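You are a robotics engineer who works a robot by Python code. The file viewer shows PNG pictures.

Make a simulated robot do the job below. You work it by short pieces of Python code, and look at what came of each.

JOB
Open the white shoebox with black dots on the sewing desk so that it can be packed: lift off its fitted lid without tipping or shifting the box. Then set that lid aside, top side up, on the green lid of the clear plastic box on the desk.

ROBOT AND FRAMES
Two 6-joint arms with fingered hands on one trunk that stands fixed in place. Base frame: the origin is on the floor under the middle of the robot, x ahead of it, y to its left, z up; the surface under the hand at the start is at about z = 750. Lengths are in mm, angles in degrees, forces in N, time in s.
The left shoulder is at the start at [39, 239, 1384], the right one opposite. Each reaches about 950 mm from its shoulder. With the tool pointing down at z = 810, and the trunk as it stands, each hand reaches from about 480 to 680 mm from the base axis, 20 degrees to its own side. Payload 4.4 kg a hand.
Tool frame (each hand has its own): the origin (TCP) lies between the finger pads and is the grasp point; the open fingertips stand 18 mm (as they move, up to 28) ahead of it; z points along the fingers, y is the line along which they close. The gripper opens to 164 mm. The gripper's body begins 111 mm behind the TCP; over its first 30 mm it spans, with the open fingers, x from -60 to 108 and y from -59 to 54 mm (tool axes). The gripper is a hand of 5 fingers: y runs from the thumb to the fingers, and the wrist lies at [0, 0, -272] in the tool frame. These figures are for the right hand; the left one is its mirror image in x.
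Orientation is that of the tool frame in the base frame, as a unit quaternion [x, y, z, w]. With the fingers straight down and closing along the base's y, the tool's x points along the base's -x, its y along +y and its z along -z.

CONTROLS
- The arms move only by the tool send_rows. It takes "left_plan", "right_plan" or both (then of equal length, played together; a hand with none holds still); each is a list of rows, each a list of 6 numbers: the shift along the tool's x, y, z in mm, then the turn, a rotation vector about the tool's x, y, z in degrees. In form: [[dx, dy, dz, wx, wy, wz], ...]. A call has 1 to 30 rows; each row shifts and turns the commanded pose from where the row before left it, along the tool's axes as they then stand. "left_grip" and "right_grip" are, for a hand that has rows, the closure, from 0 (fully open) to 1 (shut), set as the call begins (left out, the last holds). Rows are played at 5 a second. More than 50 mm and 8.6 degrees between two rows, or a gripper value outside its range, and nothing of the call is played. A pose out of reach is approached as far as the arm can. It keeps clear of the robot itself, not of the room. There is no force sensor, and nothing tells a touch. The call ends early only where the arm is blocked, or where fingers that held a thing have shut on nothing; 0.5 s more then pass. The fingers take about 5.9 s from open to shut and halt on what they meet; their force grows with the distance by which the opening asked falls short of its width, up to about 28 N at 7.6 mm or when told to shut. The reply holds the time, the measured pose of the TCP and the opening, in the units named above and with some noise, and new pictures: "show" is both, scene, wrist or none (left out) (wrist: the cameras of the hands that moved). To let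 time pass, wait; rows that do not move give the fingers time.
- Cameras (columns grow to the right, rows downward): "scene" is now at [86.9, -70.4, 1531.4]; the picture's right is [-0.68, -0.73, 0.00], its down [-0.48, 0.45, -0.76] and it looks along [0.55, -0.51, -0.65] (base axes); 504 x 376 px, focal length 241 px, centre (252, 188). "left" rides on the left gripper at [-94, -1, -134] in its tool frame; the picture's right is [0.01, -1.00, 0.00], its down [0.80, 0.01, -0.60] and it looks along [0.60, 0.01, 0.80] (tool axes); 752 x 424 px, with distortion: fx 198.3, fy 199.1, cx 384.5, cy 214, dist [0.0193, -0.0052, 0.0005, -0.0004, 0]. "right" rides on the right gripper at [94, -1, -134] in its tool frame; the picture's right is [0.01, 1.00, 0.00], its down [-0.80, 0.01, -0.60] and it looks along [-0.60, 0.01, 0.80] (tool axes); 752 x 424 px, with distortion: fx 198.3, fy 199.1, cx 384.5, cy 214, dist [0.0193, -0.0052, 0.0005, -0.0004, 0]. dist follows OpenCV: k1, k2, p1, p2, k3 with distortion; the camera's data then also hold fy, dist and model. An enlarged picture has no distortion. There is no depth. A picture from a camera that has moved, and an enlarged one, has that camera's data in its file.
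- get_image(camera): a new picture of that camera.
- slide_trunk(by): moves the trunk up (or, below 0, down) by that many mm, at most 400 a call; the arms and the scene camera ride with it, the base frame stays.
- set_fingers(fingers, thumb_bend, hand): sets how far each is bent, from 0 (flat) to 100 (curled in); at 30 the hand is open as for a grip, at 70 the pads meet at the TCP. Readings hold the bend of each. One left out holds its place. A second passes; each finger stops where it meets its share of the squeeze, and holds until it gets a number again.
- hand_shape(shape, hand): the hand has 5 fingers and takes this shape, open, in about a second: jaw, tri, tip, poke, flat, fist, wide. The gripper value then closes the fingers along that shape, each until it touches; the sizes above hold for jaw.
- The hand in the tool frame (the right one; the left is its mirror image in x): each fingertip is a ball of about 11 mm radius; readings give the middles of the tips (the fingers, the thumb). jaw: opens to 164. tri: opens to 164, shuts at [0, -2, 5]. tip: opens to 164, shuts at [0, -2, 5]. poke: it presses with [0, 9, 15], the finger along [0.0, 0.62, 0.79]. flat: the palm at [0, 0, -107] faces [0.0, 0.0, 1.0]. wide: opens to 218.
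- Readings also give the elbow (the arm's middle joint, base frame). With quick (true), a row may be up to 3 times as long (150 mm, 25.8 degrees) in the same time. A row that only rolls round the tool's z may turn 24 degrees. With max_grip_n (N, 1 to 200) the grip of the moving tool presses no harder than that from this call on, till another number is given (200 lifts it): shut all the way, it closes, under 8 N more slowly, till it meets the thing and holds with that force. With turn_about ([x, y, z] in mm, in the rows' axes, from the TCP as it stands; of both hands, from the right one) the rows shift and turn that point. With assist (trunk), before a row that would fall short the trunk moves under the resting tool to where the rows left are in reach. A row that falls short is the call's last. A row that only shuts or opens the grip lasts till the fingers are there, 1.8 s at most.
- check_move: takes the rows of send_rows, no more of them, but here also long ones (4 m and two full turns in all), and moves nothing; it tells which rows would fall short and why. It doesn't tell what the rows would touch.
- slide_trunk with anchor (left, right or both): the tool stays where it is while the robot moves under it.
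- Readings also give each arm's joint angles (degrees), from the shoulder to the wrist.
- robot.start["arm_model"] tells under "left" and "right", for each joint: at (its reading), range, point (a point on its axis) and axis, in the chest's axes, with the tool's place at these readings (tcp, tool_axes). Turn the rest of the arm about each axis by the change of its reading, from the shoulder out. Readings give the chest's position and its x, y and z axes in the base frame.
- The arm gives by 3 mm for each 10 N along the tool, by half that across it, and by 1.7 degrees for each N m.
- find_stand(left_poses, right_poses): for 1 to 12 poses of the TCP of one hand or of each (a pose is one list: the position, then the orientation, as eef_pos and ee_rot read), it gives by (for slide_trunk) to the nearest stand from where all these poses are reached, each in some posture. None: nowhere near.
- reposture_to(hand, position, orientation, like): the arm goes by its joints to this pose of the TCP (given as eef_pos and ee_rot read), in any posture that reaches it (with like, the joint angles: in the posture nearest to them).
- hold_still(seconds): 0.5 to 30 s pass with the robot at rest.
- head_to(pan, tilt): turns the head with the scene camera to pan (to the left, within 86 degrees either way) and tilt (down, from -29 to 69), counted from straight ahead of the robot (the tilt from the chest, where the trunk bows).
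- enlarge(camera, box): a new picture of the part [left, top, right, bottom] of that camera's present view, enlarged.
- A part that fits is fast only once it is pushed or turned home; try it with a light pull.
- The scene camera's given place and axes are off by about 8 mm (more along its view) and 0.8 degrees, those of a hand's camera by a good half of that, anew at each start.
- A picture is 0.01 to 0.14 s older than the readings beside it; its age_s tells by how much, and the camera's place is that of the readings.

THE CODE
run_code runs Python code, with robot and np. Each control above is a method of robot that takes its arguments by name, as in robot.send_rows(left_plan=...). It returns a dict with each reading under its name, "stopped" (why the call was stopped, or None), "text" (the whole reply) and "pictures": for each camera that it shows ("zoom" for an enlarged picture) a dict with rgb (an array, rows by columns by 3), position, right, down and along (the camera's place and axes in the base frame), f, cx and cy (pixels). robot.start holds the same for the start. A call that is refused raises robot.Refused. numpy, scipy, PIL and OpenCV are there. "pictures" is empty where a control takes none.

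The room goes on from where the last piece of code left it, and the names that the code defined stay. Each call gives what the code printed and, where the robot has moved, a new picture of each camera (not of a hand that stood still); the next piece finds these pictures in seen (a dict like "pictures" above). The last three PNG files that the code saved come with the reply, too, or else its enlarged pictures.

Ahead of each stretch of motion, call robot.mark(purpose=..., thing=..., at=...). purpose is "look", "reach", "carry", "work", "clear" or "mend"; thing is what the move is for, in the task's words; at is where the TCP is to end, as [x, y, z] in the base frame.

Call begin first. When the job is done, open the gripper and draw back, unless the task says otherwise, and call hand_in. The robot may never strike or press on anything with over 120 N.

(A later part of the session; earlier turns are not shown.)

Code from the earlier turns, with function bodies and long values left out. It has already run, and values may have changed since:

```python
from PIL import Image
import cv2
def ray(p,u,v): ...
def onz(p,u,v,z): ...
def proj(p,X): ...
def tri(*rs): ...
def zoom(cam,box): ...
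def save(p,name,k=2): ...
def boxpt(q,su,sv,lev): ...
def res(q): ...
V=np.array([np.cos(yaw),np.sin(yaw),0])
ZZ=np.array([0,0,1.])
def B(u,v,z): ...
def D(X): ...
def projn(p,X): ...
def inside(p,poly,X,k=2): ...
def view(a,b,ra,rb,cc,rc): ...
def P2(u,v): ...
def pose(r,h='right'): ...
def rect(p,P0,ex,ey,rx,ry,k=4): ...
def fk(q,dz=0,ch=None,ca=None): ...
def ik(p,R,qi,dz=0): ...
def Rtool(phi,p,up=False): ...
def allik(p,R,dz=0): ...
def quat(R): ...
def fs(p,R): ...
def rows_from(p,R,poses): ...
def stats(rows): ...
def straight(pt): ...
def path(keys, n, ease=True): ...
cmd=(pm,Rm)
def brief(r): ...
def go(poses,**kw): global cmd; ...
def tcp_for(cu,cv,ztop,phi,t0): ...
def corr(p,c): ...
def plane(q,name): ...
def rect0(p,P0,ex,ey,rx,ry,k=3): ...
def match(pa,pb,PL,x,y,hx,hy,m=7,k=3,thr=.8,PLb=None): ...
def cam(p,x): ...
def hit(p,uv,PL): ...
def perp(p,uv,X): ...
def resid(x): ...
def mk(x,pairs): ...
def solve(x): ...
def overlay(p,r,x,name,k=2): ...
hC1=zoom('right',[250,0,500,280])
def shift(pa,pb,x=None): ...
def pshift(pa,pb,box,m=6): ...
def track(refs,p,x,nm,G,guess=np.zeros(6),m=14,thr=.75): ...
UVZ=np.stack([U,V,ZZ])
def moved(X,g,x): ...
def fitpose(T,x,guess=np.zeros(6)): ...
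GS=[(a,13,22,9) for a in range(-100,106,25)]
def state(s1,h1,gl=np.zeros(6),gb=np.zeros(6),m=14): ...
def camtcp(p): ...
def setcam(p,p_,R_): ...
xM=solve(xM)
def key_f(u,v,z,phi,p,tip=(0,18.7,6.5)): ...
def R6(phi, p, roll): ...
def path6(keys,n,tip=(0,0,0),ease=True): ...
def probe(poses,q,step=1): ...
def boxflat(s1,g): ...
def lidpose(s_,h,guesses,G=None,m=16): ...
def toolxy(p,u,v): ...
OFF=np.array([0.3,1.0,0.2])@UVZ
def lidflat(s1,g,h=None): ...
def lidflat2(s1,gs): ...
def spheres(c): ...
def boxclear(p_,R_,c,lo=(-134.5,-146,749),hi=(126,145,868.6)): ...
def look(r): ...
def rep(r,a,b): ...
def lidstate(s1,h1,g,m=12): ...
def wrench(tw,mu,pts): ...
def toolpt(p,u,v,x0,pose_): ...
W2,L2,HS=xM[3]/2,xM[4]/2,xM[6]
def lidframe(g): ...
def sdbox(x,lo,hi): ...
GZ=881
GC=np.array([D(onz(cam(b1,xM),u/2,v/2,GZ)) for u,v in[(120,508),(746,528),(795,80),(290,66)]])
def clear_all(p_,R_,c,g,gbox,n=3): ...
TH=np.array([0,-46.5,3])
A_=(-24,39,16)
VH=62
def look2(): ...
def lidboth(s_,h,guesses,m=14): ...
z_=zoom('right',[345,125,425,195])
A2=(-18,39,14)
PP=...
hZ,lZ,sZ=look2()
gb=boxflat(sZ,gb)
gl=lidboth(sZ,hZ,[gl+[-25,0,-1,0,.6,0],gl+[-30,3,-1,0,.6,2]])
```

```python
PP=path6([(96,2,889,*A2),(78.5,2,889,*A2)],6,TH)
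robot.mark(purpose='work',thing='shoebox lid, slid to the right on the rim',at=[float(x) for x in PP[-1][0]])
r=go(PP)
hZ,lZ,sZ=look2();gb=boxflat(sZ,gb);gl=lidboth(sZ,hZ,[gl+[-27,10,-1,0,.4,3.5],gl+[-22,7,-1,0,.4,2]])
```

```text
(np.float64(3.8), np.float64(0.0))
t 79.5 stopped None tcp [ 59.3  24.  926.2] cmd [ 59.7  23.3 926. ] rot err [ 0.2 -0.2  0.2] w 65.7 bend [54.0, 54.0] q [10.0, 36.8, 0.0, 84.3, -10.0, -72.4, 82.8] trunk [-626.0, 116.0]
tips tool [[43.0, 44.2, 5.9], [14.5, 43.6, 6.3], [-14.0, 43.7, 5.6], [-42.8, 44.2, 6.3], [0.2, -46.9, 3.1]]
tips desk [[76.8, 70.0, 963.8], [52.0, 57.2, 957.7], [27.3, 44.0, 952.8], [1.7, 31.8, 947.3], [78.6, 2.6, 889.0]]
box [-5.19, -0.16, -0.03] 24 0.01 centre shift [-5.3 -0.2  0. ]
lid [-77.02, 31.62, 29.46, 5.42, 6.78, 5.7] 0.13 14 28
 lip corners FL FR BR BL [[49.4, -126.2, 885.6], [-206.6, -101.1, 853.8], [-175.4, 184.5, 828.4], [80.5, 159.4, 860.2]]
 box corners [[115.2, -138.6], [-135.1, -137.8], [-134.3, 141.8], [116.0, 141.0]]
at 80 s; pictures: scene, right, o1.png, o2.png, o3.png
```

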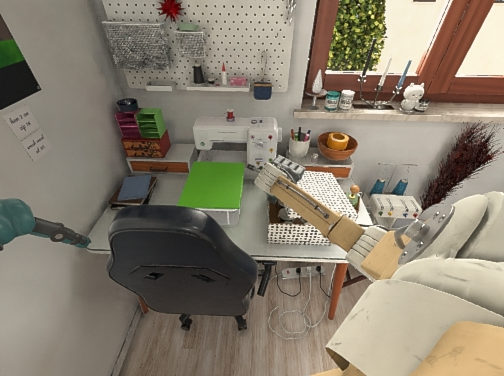

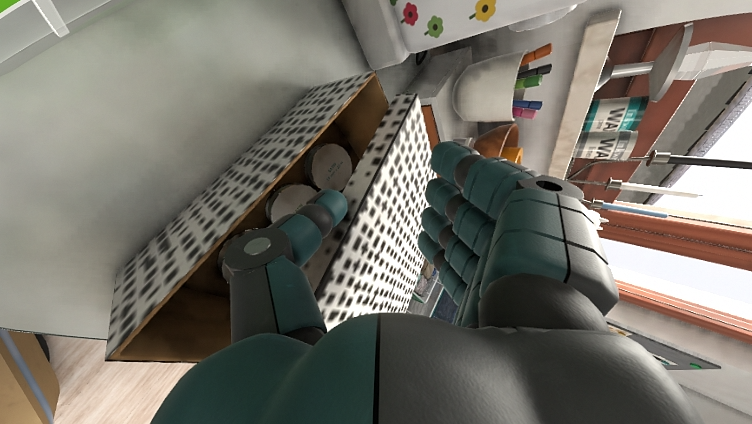

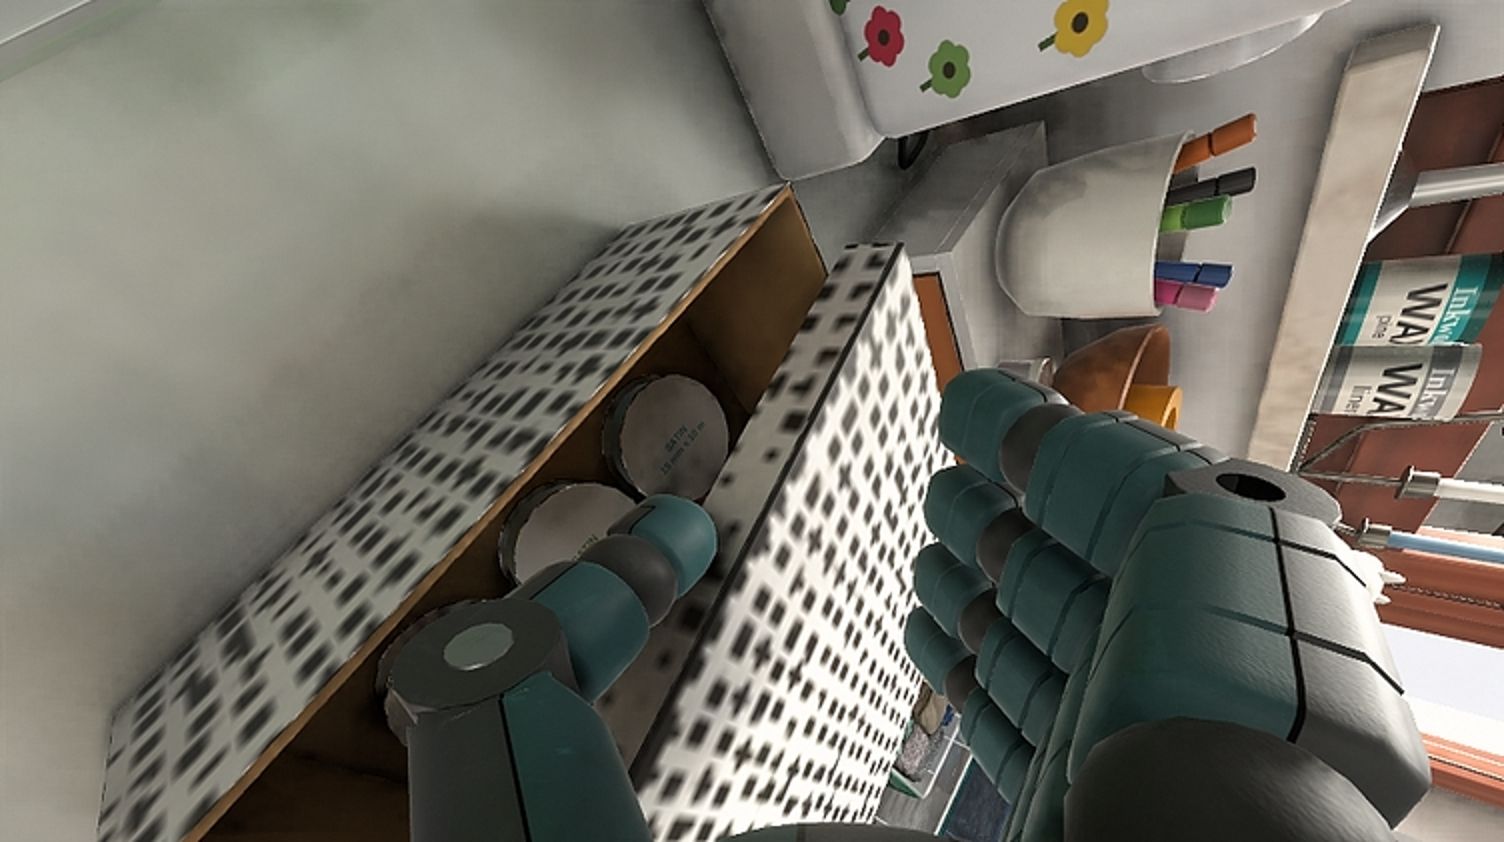

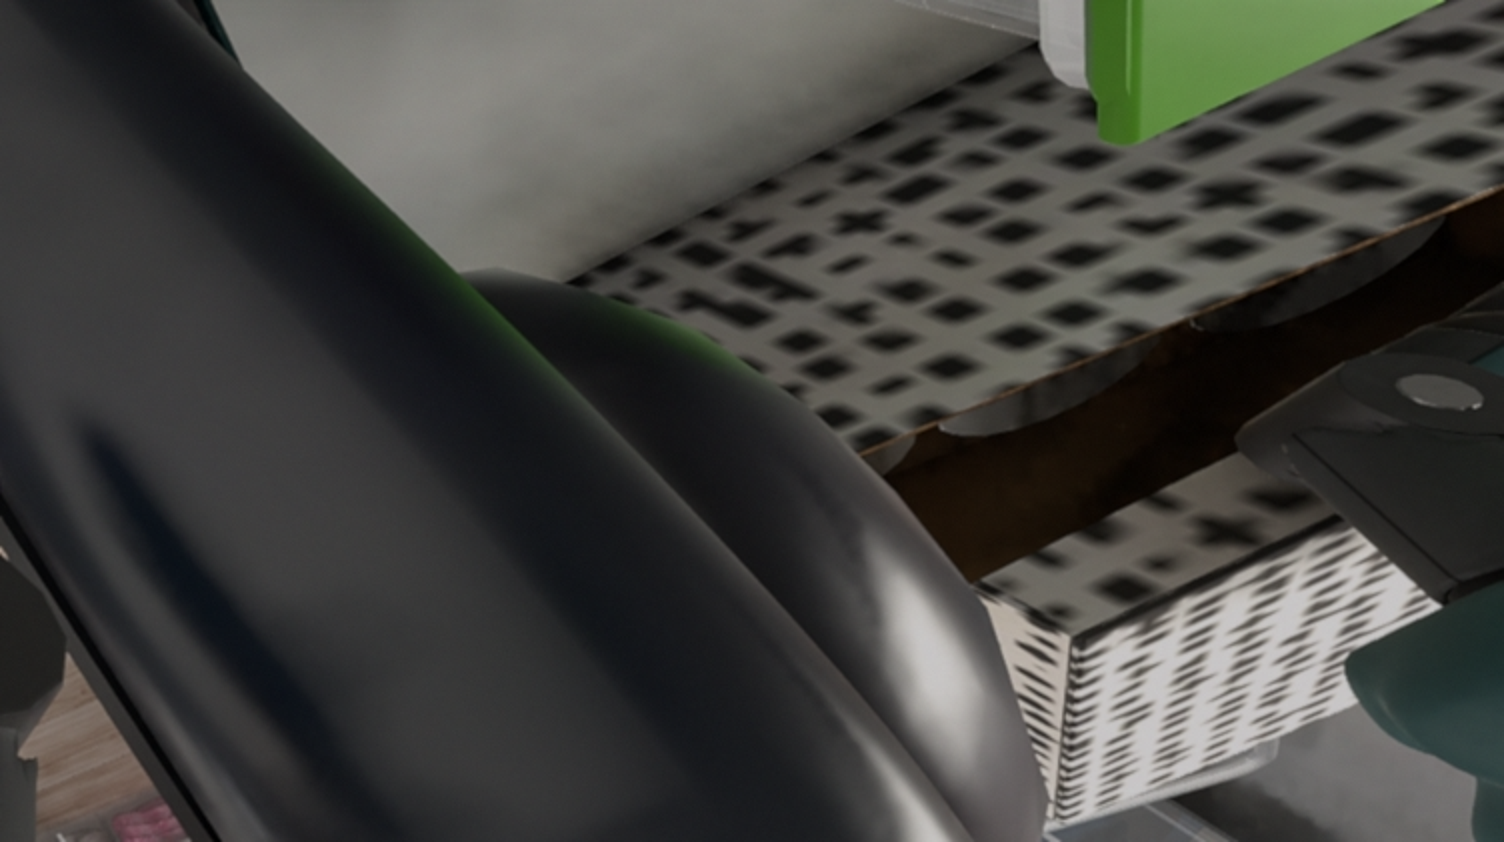

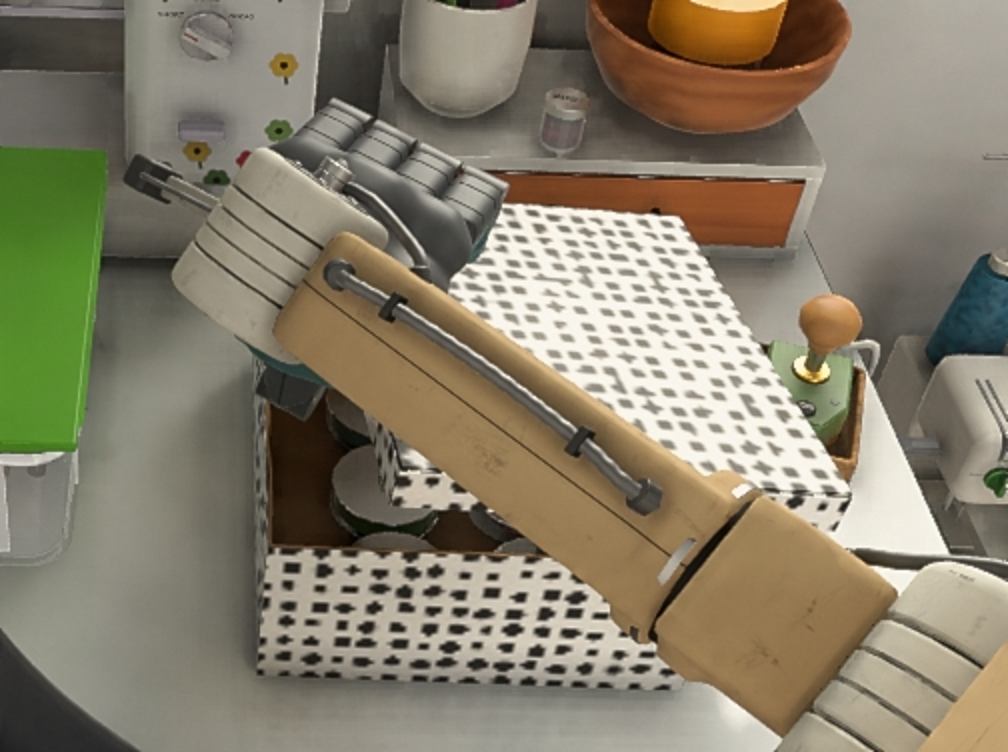

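```python
s=robot.get_image(camera='scene'); h=robot.get_image(camera='right')
save(s['pictures']['scene'],'s.png'); save(h['pictures']['right'],'h.png')
print(s['text'])
print(gl,gb,W2,L2,HS,GZ,GC,xM,OFF)
print(cmd)
```

```text
taken
[-77.   31.6  29.5   5.4   6.8   5.7] [-5.2 -0.2  0.   0.   0.  -0. ] 129.56652102113088 144.21445572629807 28.409717864778905 881 [[460.6 -80.1 881. ]
 [224.9 -79.4 881. ]
 [225.9 211.4 881. ]
 [461.9 210.8 881. ]] [ 479.9 -693.5  -45.1  259.1  288.4  868.3   28.4    4.4  749.     0.3   -0.9    6.    -0.     0.3   -0.3   -1.6   -2.    -1.1   -0.2   -0.1   -0.1] [ 0.9 -0.5  0.2]
(array([ 540.5, -663.7,  926. ]), array([[ 0.9,  0.1,  0.3],
       [ 0.3, -0.7, -0.7],
       [ 0.2,  0.8, -0.6]]))
at 80 s; pictures: s.png, h.png
```

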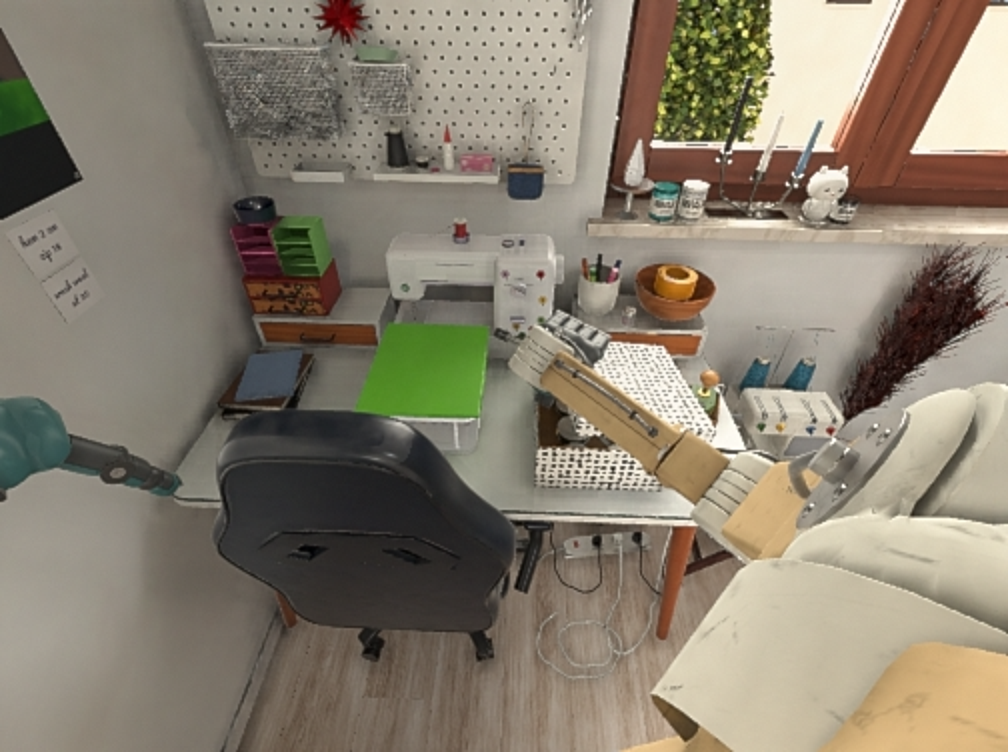

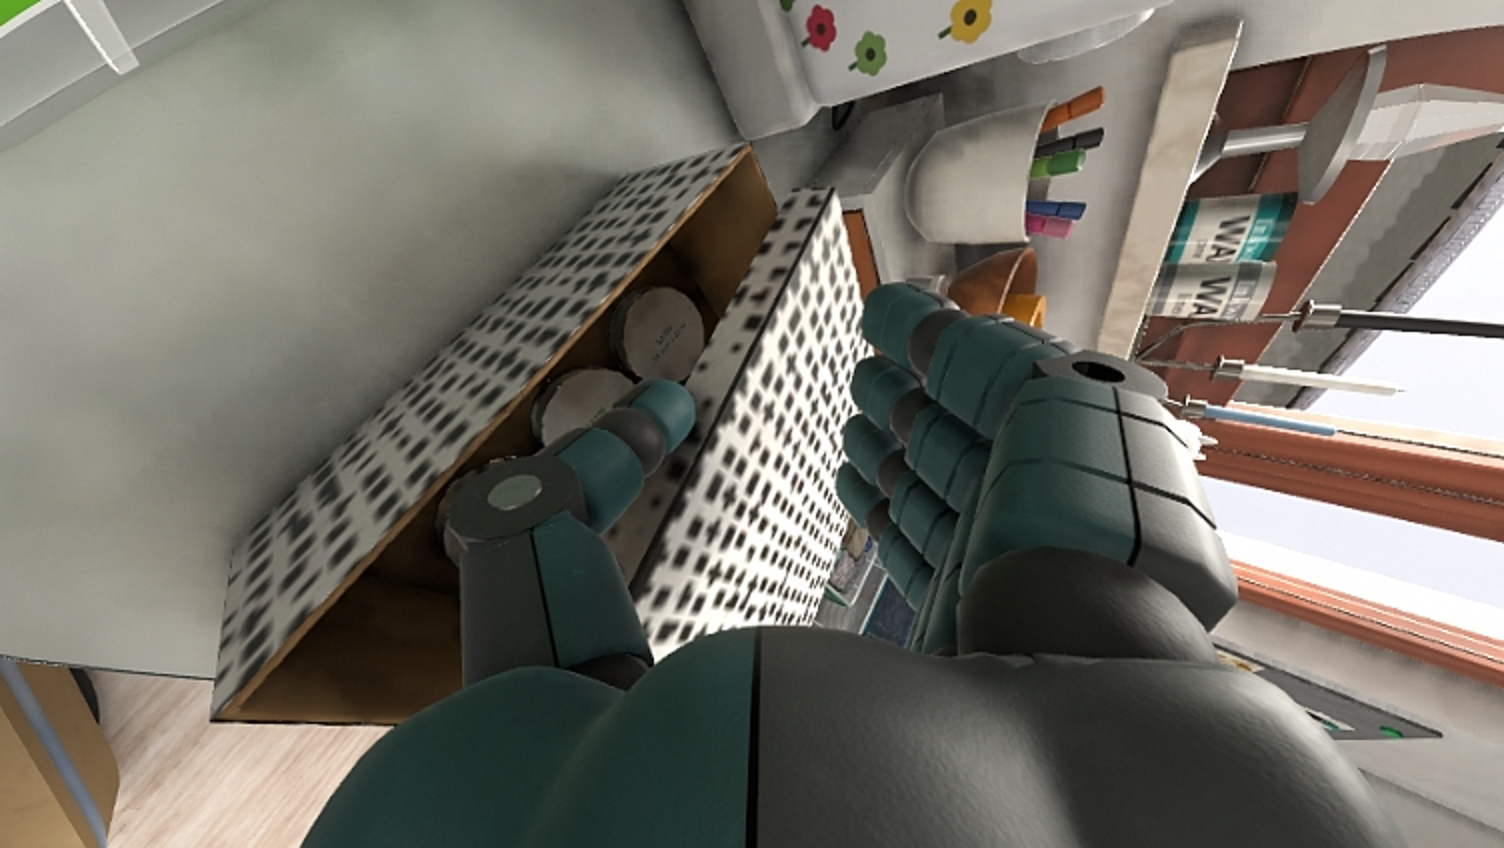

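```python
np.set_printoptions(precision=1,suppress=True,linewidth=200)
def angles(R):
    z=UVZ@R[:,2];phi=np.degrees(np.arctan2(z[0],z[1]));p=np.degrees(np.arcsin(-z[2]))
    Rr=Rtool(phi,p,True).T@R;return float(phi),float(p),float(np.degrees(np.arctan2(Rr[1,0],Rr[0,0])))
def grasp(g,t=-80,prel=5.5,out=4.3,dv=-2,dz=1.0):
    o,M=lidframe(g);o=o+dv*V+dz*ZZ;a=np.radians(prel)
    z=M[1]*np.cos(a)-M[2]*np.sin(a);y=M[1]*np.sin(a)+M[2]*np.cos(a);R=np.stack([np.cross(y,z),y,z],1)
    below=np.sqrt(14.2**2-out**2);th=o+np.array([t,-L2-out,-HS-below])@M
    dy=(below+HS+11.3+3.5*np.sin(a))/np.cos(a)
    p=th-R@[0,-dy/2-1.6,3];f=p+R@[0,dy/2-1.6,6.5]
    print('thumb',D(th),'tcp',D(p),'ang',np.round(angles(R),1),'d',round((M@(f-o))[1]+L2,1),'c contact',round(1-(dy-25.5)/164,3))
    return p,R
print(lidframe(gl)[1]@UVZ.T)
pG,RG=grasp(gl)
aG=angles(RG);thG=D(pG+RG@TH);print(thG)
pre=D(pG+RG@(TH+[0,0,-32]))
keys=[(78.5,2,889,-18,39,14),(87,-1,903,-18,39,14),(84,-30,940,-16,36,13),(10,-135,948,-8,27,10),(-105,-182,895,1,17,8),(-152,-168,850,5,12,7),(*pre,*aG)]
P=path6(keys,22,TH)
print(np.linalg.norm(path6(keys[:2],1000,TH)[0][0]-cmd[0]))
for p_,R_ in P:print(D(p_+R_@TH),clear_all(p_,R_,.6,gl,gb))
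print(clear_all(pG,RG,.6,gl,gb,5),clear_all(pG,RG,.76,gl,gb,5))
q=probe(P+[(pG,RG)],np.array(r['right_joint angles']),3)
print(stats(rows_from(*cmd,P)),robot.check_move(right_plan=rows_from(*cmd,P+[(pG,RG)]))['text'])
```

```text
[[ 1.  -0.1  0.1]
 [ 0.1  1.  -0.1]
 [-0.1  0.1  1. ]]
thumb [-156.6 -113.5  847.9] tcp [-159.8 -110.9  876.2] ang [ 6.9 10.5  7.2] d 4.3 c contact 0.827
[-154.7 -117.   830.3]
0.005030191164627679
[ 83.7   1.  895.5] [('thumb-lid', 8.8), ('thumb-box', 15.5), ('tDIP-box', 16.6)]
[ 87.   -1.5 904.6] [('thumb-lid', 13.5), ('tDIP-lid', 23.4), ('thumb-box', 24.6)]
[ 86.6  -8.  917.9] [('thumb-lid', 17.2), ('tDIP-lid', 26.4), ('thumb-box', 37.9)]
[ 85.4 -19.2 933. ] [('thumb-lid', 25.6), ('tDIP-lid', 32.6), ('tPIP-lid', 49.4)]
[ 83.5 -32.8 940.5] [('thumb-lid', 30.0), ('tDIP-lid', 35.5), ('tPIP-lid', 51.7)]
[ 77.9 -49.3 942.9] [('thumb-lid', 28.4), ('tDIP-lid', 32.7), ('tPIP-lid', 47.9)]
[ 67.2 -69.4 944.9] [('thumb-lid', 24.5), ('tDIP-lid', 26.4), ('tPIP-lid', 40.4)]
[ 52.1 -91.5 946.5] [('tDIP-lid', 19.0), ('thumb-lid', 20.9), ('tPIP-lid', 37.2)]
[  34.3 -112.9  947.5] [('tDIP-lid', 18.8), ('thumb-lid', 21.1), ('tPIP-lid', 45.7)]
[  15.7 -130.6  948. ] [('thumb-lid', 24.4), ('tDIP-lid', 30.8), ('tPIP-lid', 60.9)]
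[  -2.8 -143.6  946.6] [('thumb-lid', 31.3), ('tDIP-lid', 42.0), ('thumb-box', 66.7)]
[ -24.2 -156.1  940.1] [('thumb-lid', 37.9), ('tDIP-lid', 52.0), ('thumb-box', 62.2)]
[ -46.9 -167.1  929.8] [('thumb-lid', 44.8), ('thumb-box', 56.1), ('tDIP-lid', 61.4)]
[ -69.4 -175.6  917.5] [('thumb-box', 49.7), ('thumb-lid', 51.4), ('tDIP-box', 59.9)]
[ -90.1 -180.7  904.8] [('thumb-box', 43.7), ('thumb-lid', 56.6), ('tDIP-box', 56.9)]
[-107.9 -181.9  893. ] [('thumb-box', 37.6), ('tDIP-box', 53.2), ('thumb-lid', 58.7)]
[-124.8 -179.8  879.6] [('thumb-box', 30.1), ('tDIP-box', 48.0), ('thumb-lid', 57.2)]
[-139.2 -175.6  866. ] [('thumb-box', 23.9), ('tDIP-box', 43.3), ('thumb-lid', 53.5)]
[-149.1 -170.5  854.4] [('thumb-box', 21.4), ('tDIP-box', 39.7), ('thumb-lid', 49.8)]
[-154.3 -164.4  846.1] [('thumb-box', 18.6), ('tDIP-box', 35.6), ('thumb-lid', 45.8)]
[-157.2 -155.4  840.1] [('thumb-box', 14.0), ('tDIP-box', 28.9), ('f-lid', 38.3)]
[-158.5 -148.3  836.1] [('thumb-box', 11.4), ('tDIP-box', 23.8), ('f-lid', 32.0)]
[('tDIP-box', 4.5), ('thumb-box', 5.4), ('thumb-lid', 18.1), ('f-lid', 19.3), ('tPIP-box', 25.3)] [('thumb-lid', 5.3), ('tDIP-box', 5.9), ('f-lid', 6.2), ('thumb-box', 6.7), ('tDIP-lid', 23.1)]
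tcp [ 68.2  13.2 955.1] q [ 10.5  37.   87.8  -9.8 -75.9  81.2] 0.0 chair [226, 190, 215] low finger [  -9.5   46.5 1013.5] PIP [105.7 -57.3 943.1]
tcp [ 62.3 -29.4 982.1] q [  2.8  37.  101.4 -13.2 -78.9  80. ] 0.0 chair [191, 169, 191] low finger [ -10.8    5.  1045.5] PIP [  94.5 -101.3  964.2]
tcp [ 22.3 -94.9 988.8] q [-12.7  38.5 116.1 -18.3 -75.3  82.1] 0.0 chair [162, 159, 171] low finger [ -44.6  -59.1 1058. ] PIP [  46.7 -167.7  963.9]
tcp [ -33.1 -141.   983.2] q [-29.3  41.9 121.9 -27.  -63.5  91.3] 0.0 chair [154, 196, 163] low finger [ -93.9 -105.6 1058. ] PIP [ -16.8 -213.2  950.9]
tcp [ -96.8 -169.   949.4] q [-41.6  41.6 115.1 -46.7 -47.  109.8] 0.0 chair [171, 263, 201] low finger [-152.8 -135.5 1028.7] PIP [ -87.9 -239.   910.1]
tcp [-144.6 -167.2  911.5] q [-43.   39.8 100.9 -72.  -37.6 133.9] 0.0 chair [215, 325, 258] low finger [-197.1 -136.6  994.2] PIP [-141.1 -234.1  866.4]
tcp [-162.2 -149.   886. ] q [-39.2  38.9  88.9 -90.5 -34.9 152.3] 0.0 chair [234, 358, 279] low finger [-213.5 -119.9  970.1] PIP [-161.9 -213.8  837.7]
tcp [-159.8 -110.9  876.2] q [-33.5  40.   81.6 -94.1 -32.7 157.1] 0.0 chair [238, 356, 280] low finger [-211.   -81.8  960.4] PIP [-160.1 -175.3  827.5]
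(np.float64(27.7), np.float64(2.7)) every row is in reach
right fingertips at the last pose, as now bent (base frame): [[325.0, -703.0, 924.0], [307.0, -725.0, 920.0], [289.0, -747.0, 917.0], [270.0, -769.0, 913.0], [290.0, -715.0, 830.0]]
at 80 s; pictures: scene
```

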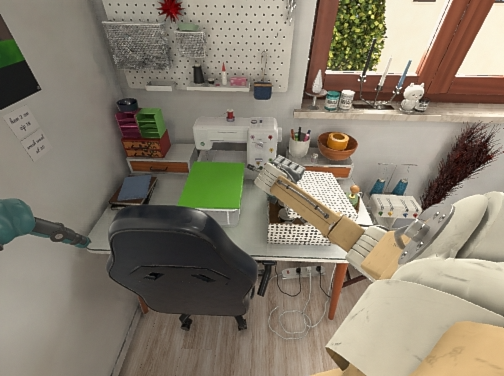

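```python
keys=[(78.5,2,889,-18,39,14),(87,-1,903,-18,39,14),(84,-30,940,-16,36,13),(10,-132,947,-8,27,10),(-105,-172,895,1,17,8),(-153,-165,851,5,12,7),(*pre,*aG)]
P=path6(keys,20,TH)
print(min([clear_all(p_,R_,.6,gl,gb,1)[0] for p_,R_ in P[1:]],key=lambda t:t[1]))
robot.mark(purpose='reach',thing='shoebox lid',at=[float(x) for x in pG])
r=go(P)
print(r['right_elbow'])
h1,h2,s1=look(r)
g1=lidstate(s1,h1,gl);gb=boxflat(s1,gb)
```

```text
('thumb-box', 11.4)
(np.float64(30.0), np.float64(3.0))
t 84.7 stopped None tcp [-163.3 -140.9  882.7] cmd [-163.6 -142.2  882. ] rot err [ 0.1  0.1 -0.1] w 65.7 bend [54.0, 54.0] q [-38.8, 39.4, 0.0, 87.6, -93.0, -34.9, 155.1] trunk [-626.0, 116.0]
tips tool [[43.0, 44.2, 5.9], [14.5, 43.6, 6.3], [-14.0, 43.7, 5.6], [-42.8, 44.2, 6.3], [0.2, -46.9, 3.1]]
tips desk [[-124.6, -130.8, 930.0], [-152.6, -127.6, 925.8], [-180.9, -125.5, 922.6], [-209.3, -121.8, 919.4], [-158.0, -147.1, 836.4]]
[-172.8, -451.1, 1155.8]
lid [-76.61, 31.23, 30.55, 5.48, 7.16, 5.51] (np.float64(0.04), 33)
box [-5.2, -0.14, -0.02] 27 0.01 centre shift [-5.2 -0.1  0. ]
at 85 s; pictures: scene, right, o1.png, o2.png, o3.png
```

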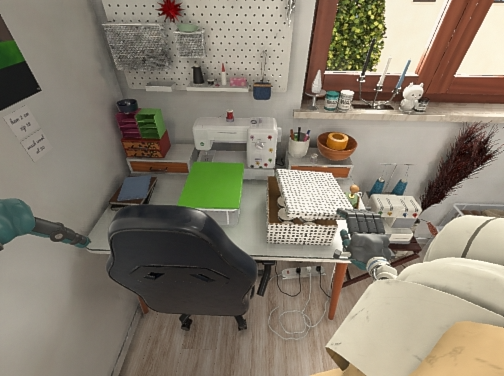

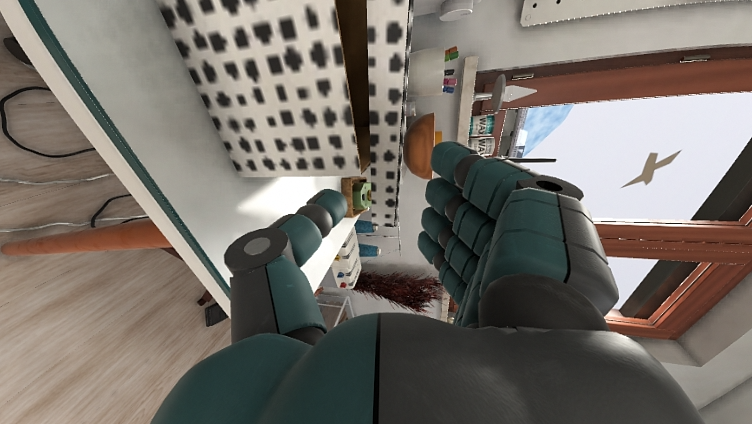

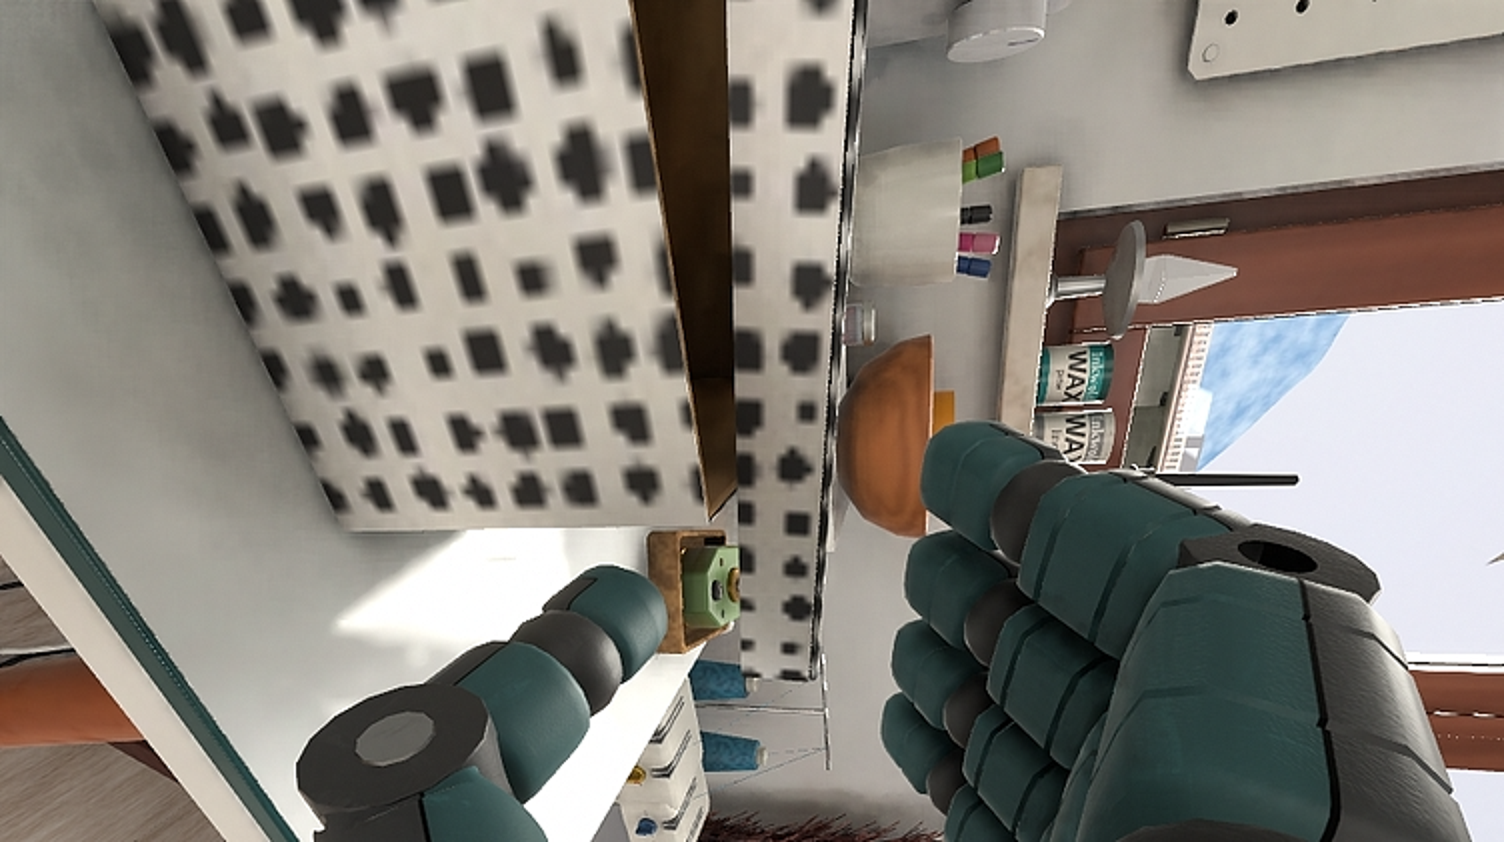

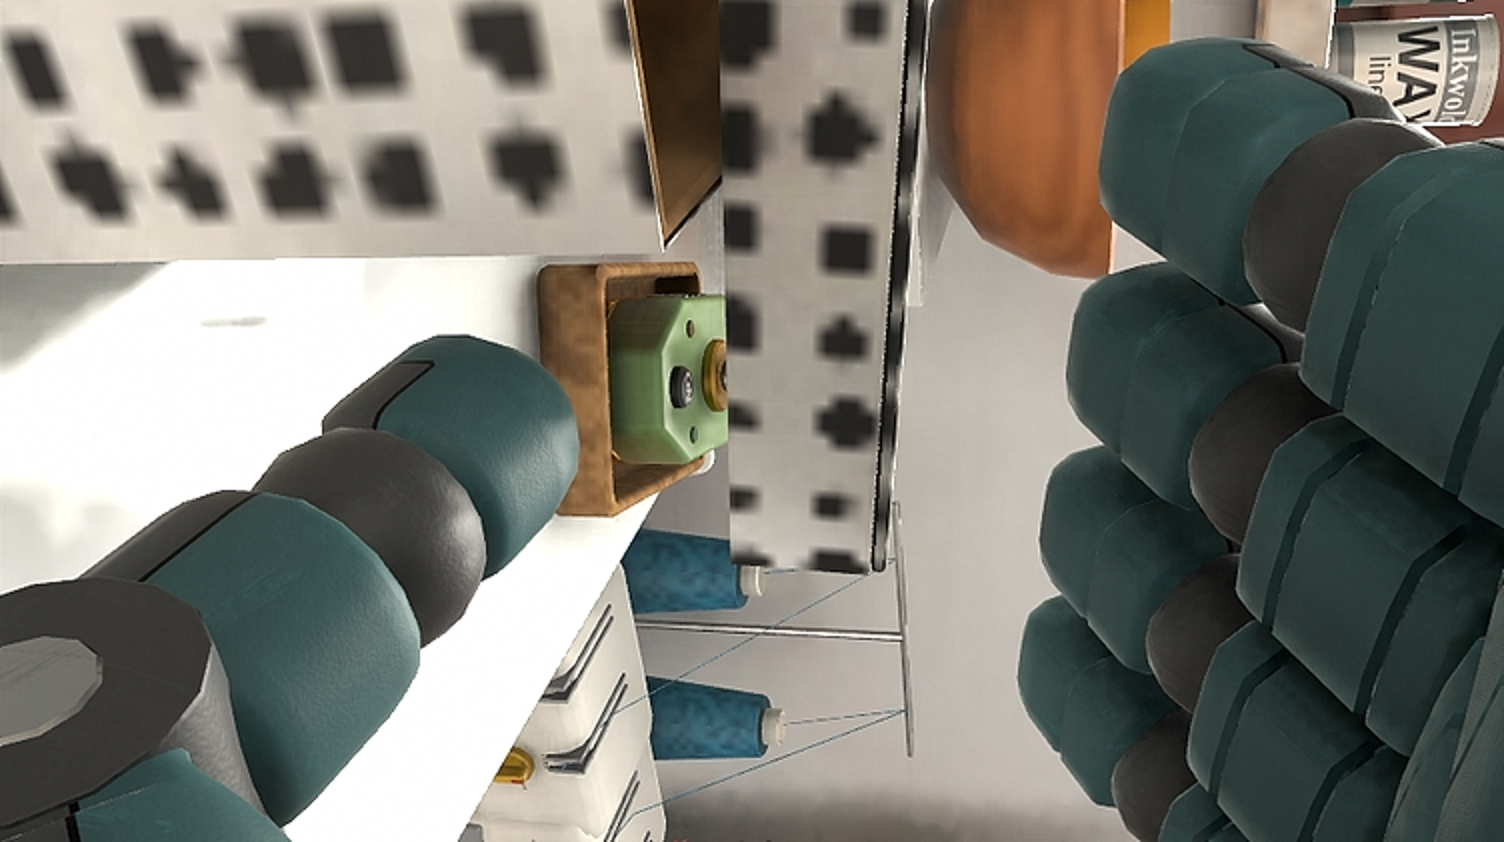

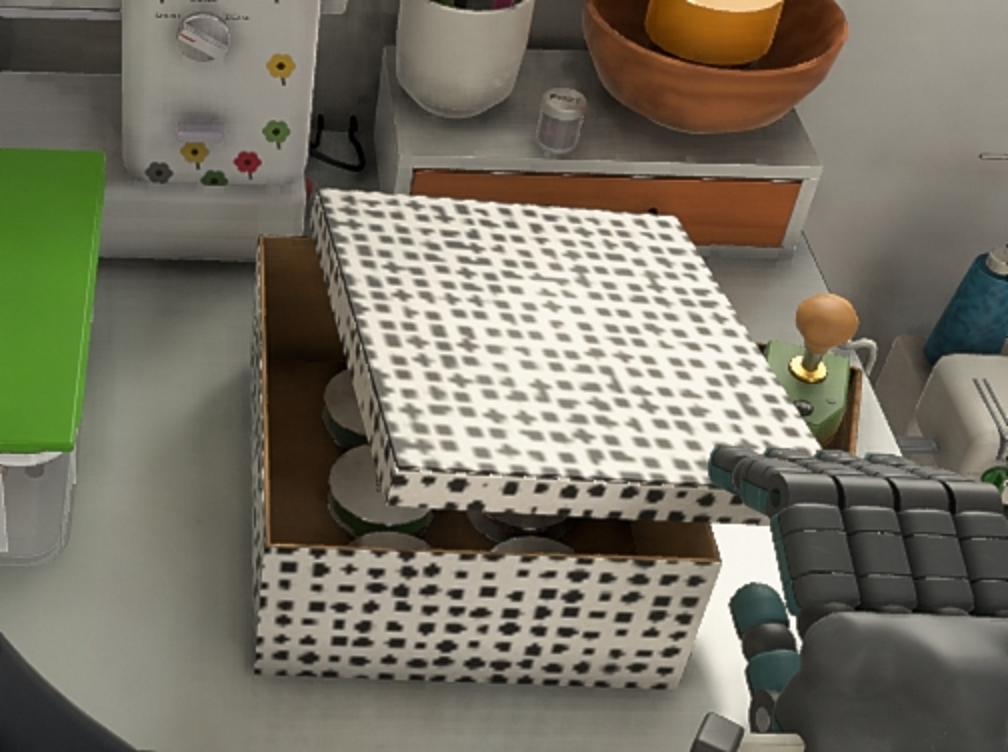

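```python
gl=g1;hP1,hP2,sP1=h1,h2,s1;cmdP=cmd
def ov(p,g,name,dv=-2,dz=0,tips=None,k=2):
    im=np.array(Image.fromarray(p['rgb']).resize((p['rgb'].shape[1]*k,p['rgb'].shape[0]*k),Image.BICUBIC));c=cam(p,xM)
    def L(a,b,col=(0,255,0)):
        pts=[proj(c,X)*k for X in np.linspace(a,b,20) if (X-c['position'])@c['along']>20]
        if len(pts)>1:cv2.polylines(im,[np.round(np.array(pts)*8).astype(np.int32)],False,col,1,cv2.LINE_AA,3)
    C=lambda su,sv,l:moved(boxpt(xM[:9],su,sv,l),g,xM)+dv*V+dz*ZZ
    L(C(1,-1,'t'),C(-1,-1,'t'));L(C(1,-1,'s'),C(-1,-1,'s'));L(C(-1,-1,'s'),C(-1,-1,'t'));L(C(1,-1,'s'),C(1,-1,'t'))
    L(C(1,-1,'t'),C(1,1,'t'));L(C(1,1,'t'),C(-1,1,'t'));L(C(-1,1,'t'),C(-1,-1,'t'))
    if tips is not None:
      for T,rad in zip(tips,[11.3]*4+[14.2]):
        X=cmd[0]+OFF+cmd[1]@T;d=X-c['position'];d/=np.linalg.norm(d);e1=np.cross(d,c['down']);e1/=np.linalg.norm(e1);e2=np.cross(d,e1)
        pts=[proj(c,X+rad*(np.cos(a)*e1+np.sin(a)*e2))*k for a in np.linspace(0,6.283,40)]
        cv2.polylines(im,[np.round(np.array(pts)*8).astype(np.int32)],True,(255,0,0),1,cv2.LINE_AA,3)
    Image.fromarray(im).save(name)
ov(h1,gl,'o1.png',tips=r['right_fingertips']);ov(h2,gl,'o2.png',tips=r['right_fingertips']);ov(s1,gl,'o3.png',tips=r['right_fingertips'])
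pG,RG=grasp(gl,dz=0.3)
T=track(hC1,h1,xM,'skirt',GS,gl,m=8);print(len(T),[np.round(perp(c,uv,moved(X,gl,xM)),2).tolist() for X,c,uv in T])
print(UVZ@OFF)
```

```text
thumb [-155.8 -114.3  847.8] tcp [-159.3 -111.6  876.1] ang [ 6.8 10.5  7.6] d 4.3 c contact 0.827
6 [[0.2, 0.38], [0.05, 1.23], [-0.02, 1.07], [0.02, 0.91], [0.09, 0.92], [0.01, 0.72]]
[0.3 1.  0.2]
at 85 s; pictures: o1.png, o2.png, o3.png
```

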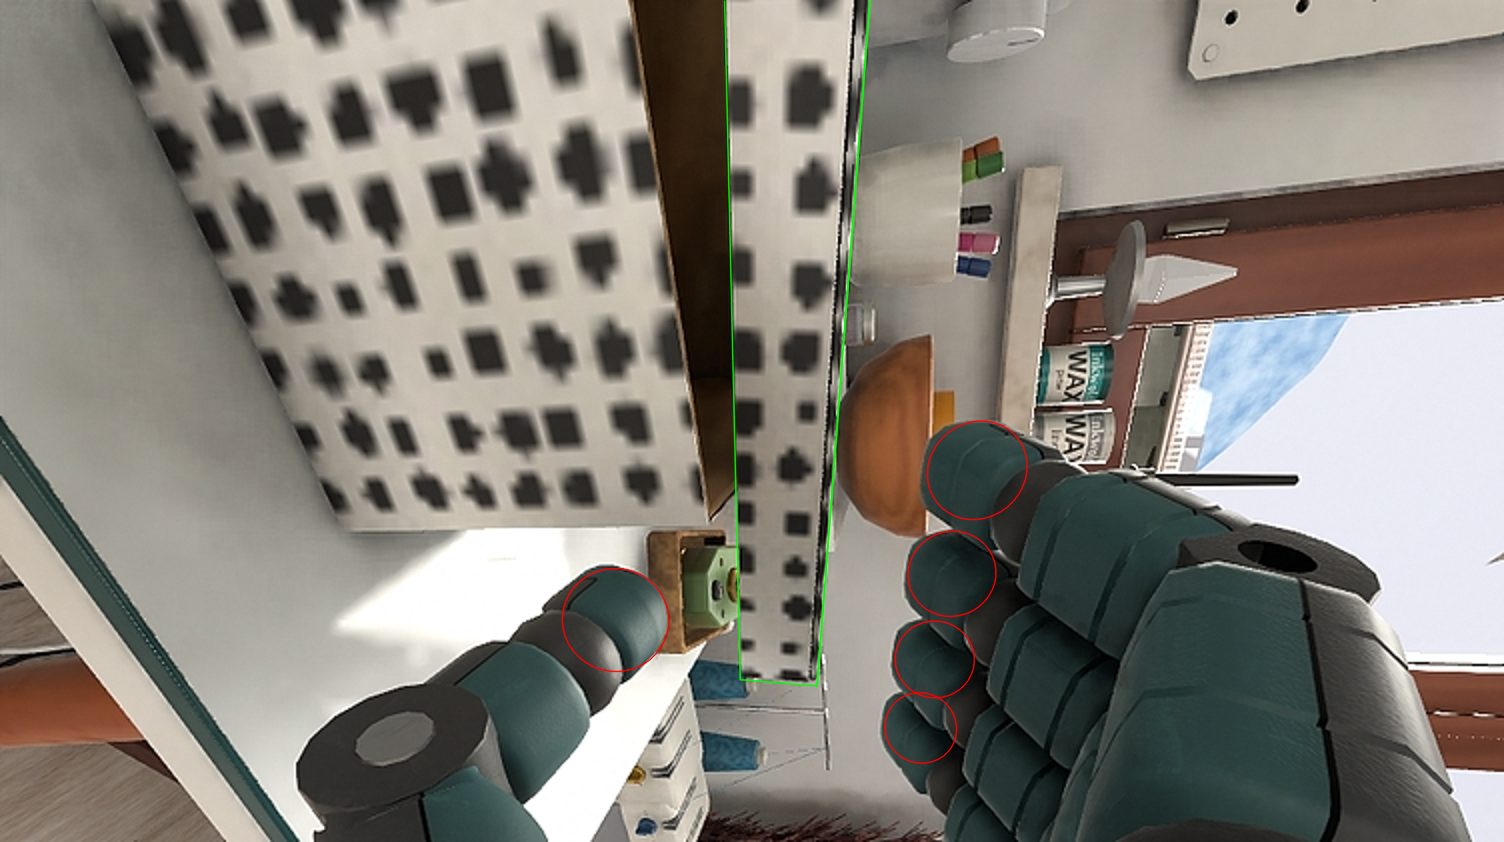

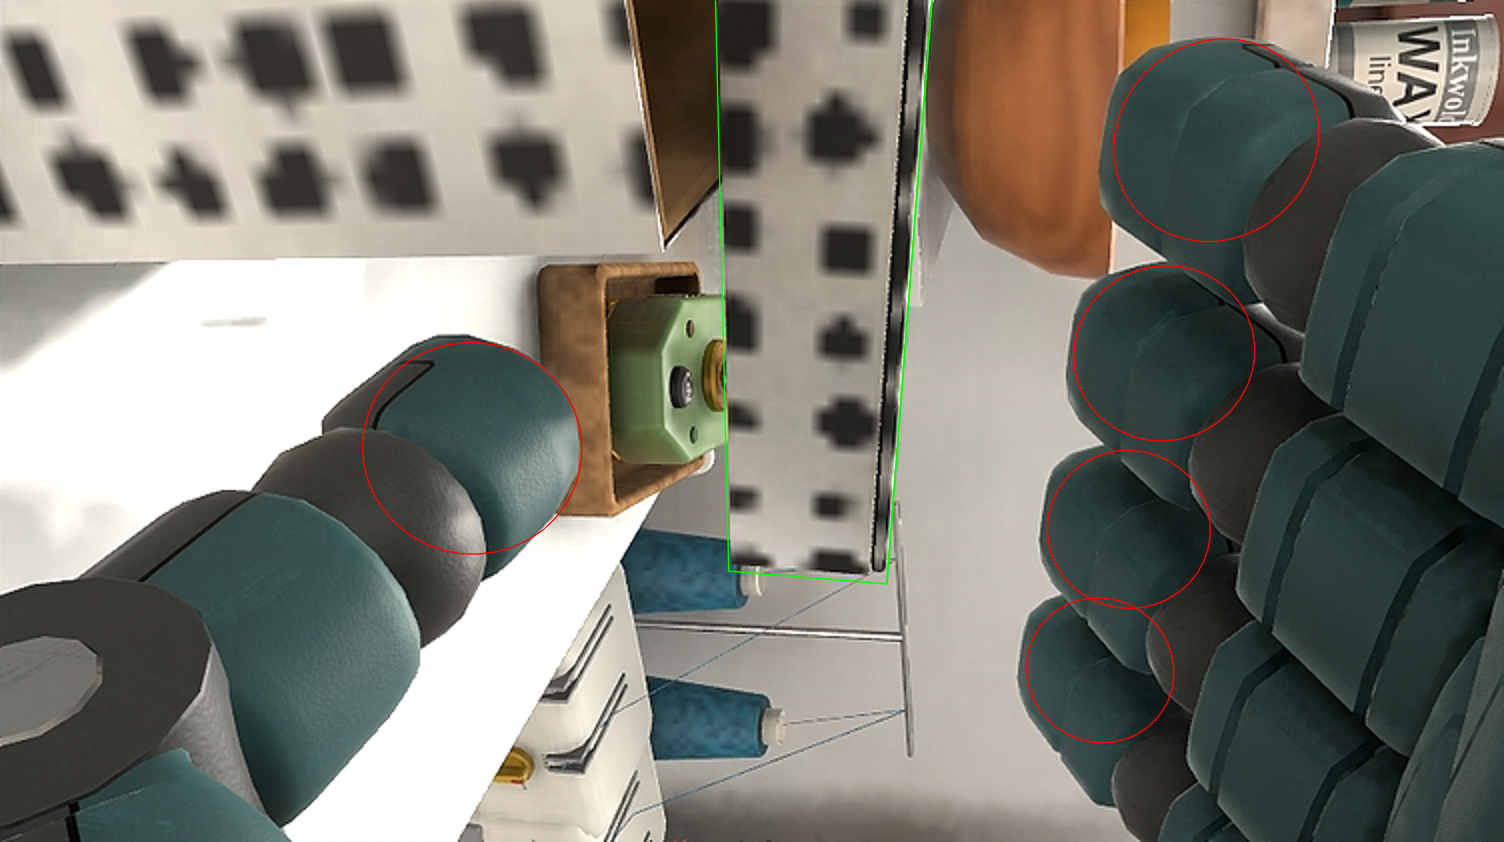

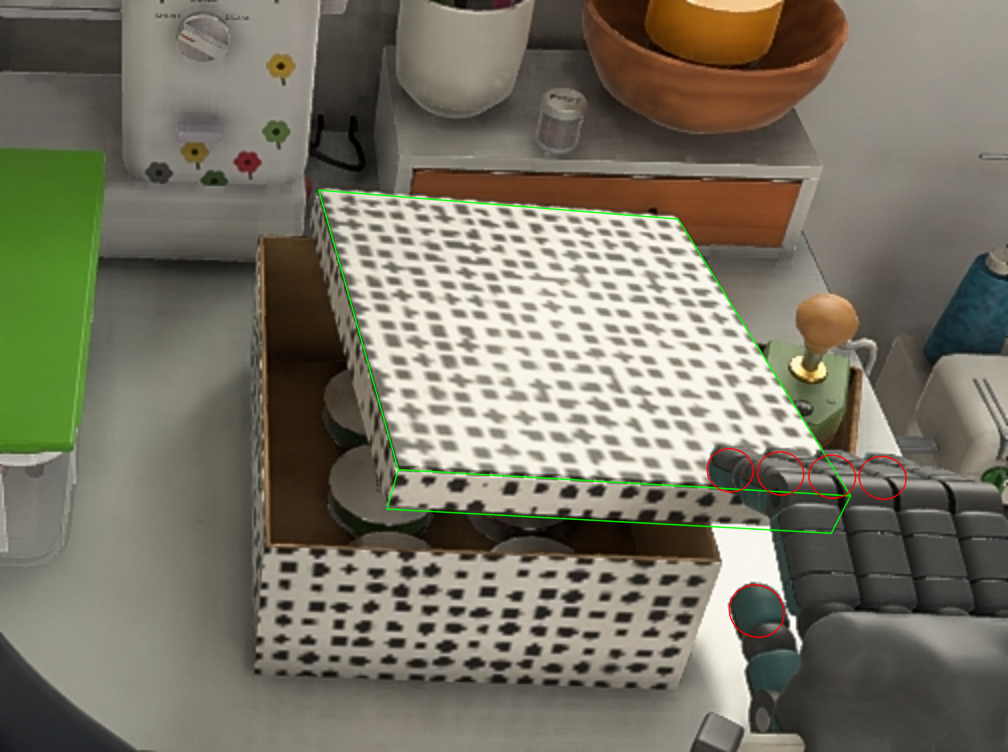

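```python
pG,RG=grasp(gl,t=-79.5,prel=5.5,out=3.8,dv=-1.5,dz=0.3)
RG=R6(6.8,10.5,7.4)
k0=(*D(cmd[0]),*angles(cmd[1]));k1=(*D(pG-OFF),6.8,10.5,7.4)
P=path6([k0,k1],6)
print([clear_all(p_,R_,c,gl,gb,1) for (p_,R_),c in zip(P,[.63,.66,.7,.74,.77,.77])])
robot.mark(purpose='reach',thing='shoebox lid',at=[float(x) for x in pG])
r=go(P,right_grip=0.77)
h1,h2,s1=look(r)
g1=lidstate(s1,h1,gl);gb=boxflat(s1,gb)
def inlid(r,g,dv=-1.5):
    o,M=lidframe(g);o=o+dv*V;T=(cmd[0]+OFF+np.array(r['right_fingertips'])@cmd[1].T-o)@M.T
    print('fingers t,d,gap',(T[:4]+[0,L2,-11.3]).round(1).tolist(),'thumb t,in,below',(T[4]+[0,L2,HS]).round(1).tolist())
inlid(r,gl);inlid(r,g1)
ov(h2,gl,'o2.png',dv=-1.5,tips=r['right_fingertips'])
```

```text
thumb [-155.3 -113.4  847.6] tcp [-158.7 -110.7  876. ] ang [ 6.8 10.5  7.6] d 4.9 c contact 0.826
[[('thumb-box', 9.9)], [('thumb-box', 8.3)], [('thumb-box', 7.6)], [('thumb-box', 6.9)], [('f-lid', 4.7)], [('f-lid', 4.3)]]
(np.float64(6.9), np.float64(0.1))
t 86.2 stopped None tcp [-160.  -110.8  876.3] cmd [-159.  -111.7  875.8] rot err [ 0.1 -0.   0.2] w 35.8 bend [61.0, 61.0] q [-34.2, 40.2, 0.0, 82.8, -93.1, -33.2, 156.5] trunk [-626.0, 116.0]
tips tool [[42.8, 30.1, 7.1], [14.1, 30.2, 7.3], [-14.9, 30.5, 7.1], [-43.2, 30.9, 7.3], [-0.5, -31.0, 3.1]]
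tips desk [[-120.3, -101.9, 909.9], [-148.6, -99.0, 906.2], [-177.3, -96.5, 902.8], [-205.2, -93.6, 899.5], [-156.8, -113.8, 845.5]]
lid [-76.28, 30.23, 31.59, 5.57, 7.15, 5.51] (np.float64(0.07), 33)
box [-5.12, -0.22, -0.02] 27 0.01 centre shift [-5.2 -0.2  0. ]
fingers t,d,gap [[-36.6, 5.8, 4.8], [-65.3, 6.1, 5.0], [-94.3, 5.9, 5.4], [-122.6, 6.2, 5.8]] thumb t,in,below [-80.0, -3.9, -15.8]
fingers t,d,gap [[-37.1, 6.9, 3.9], [-65.8, 7.1, 4.1], [-94.8, 6.9, 4.5], [-123.1, 7.2, 4.9]] thumb t,in,below [-80.6, -2.8, -16.7]
at 86 s; pictures: scene, right, o1.png, o3.png, o2.png
```

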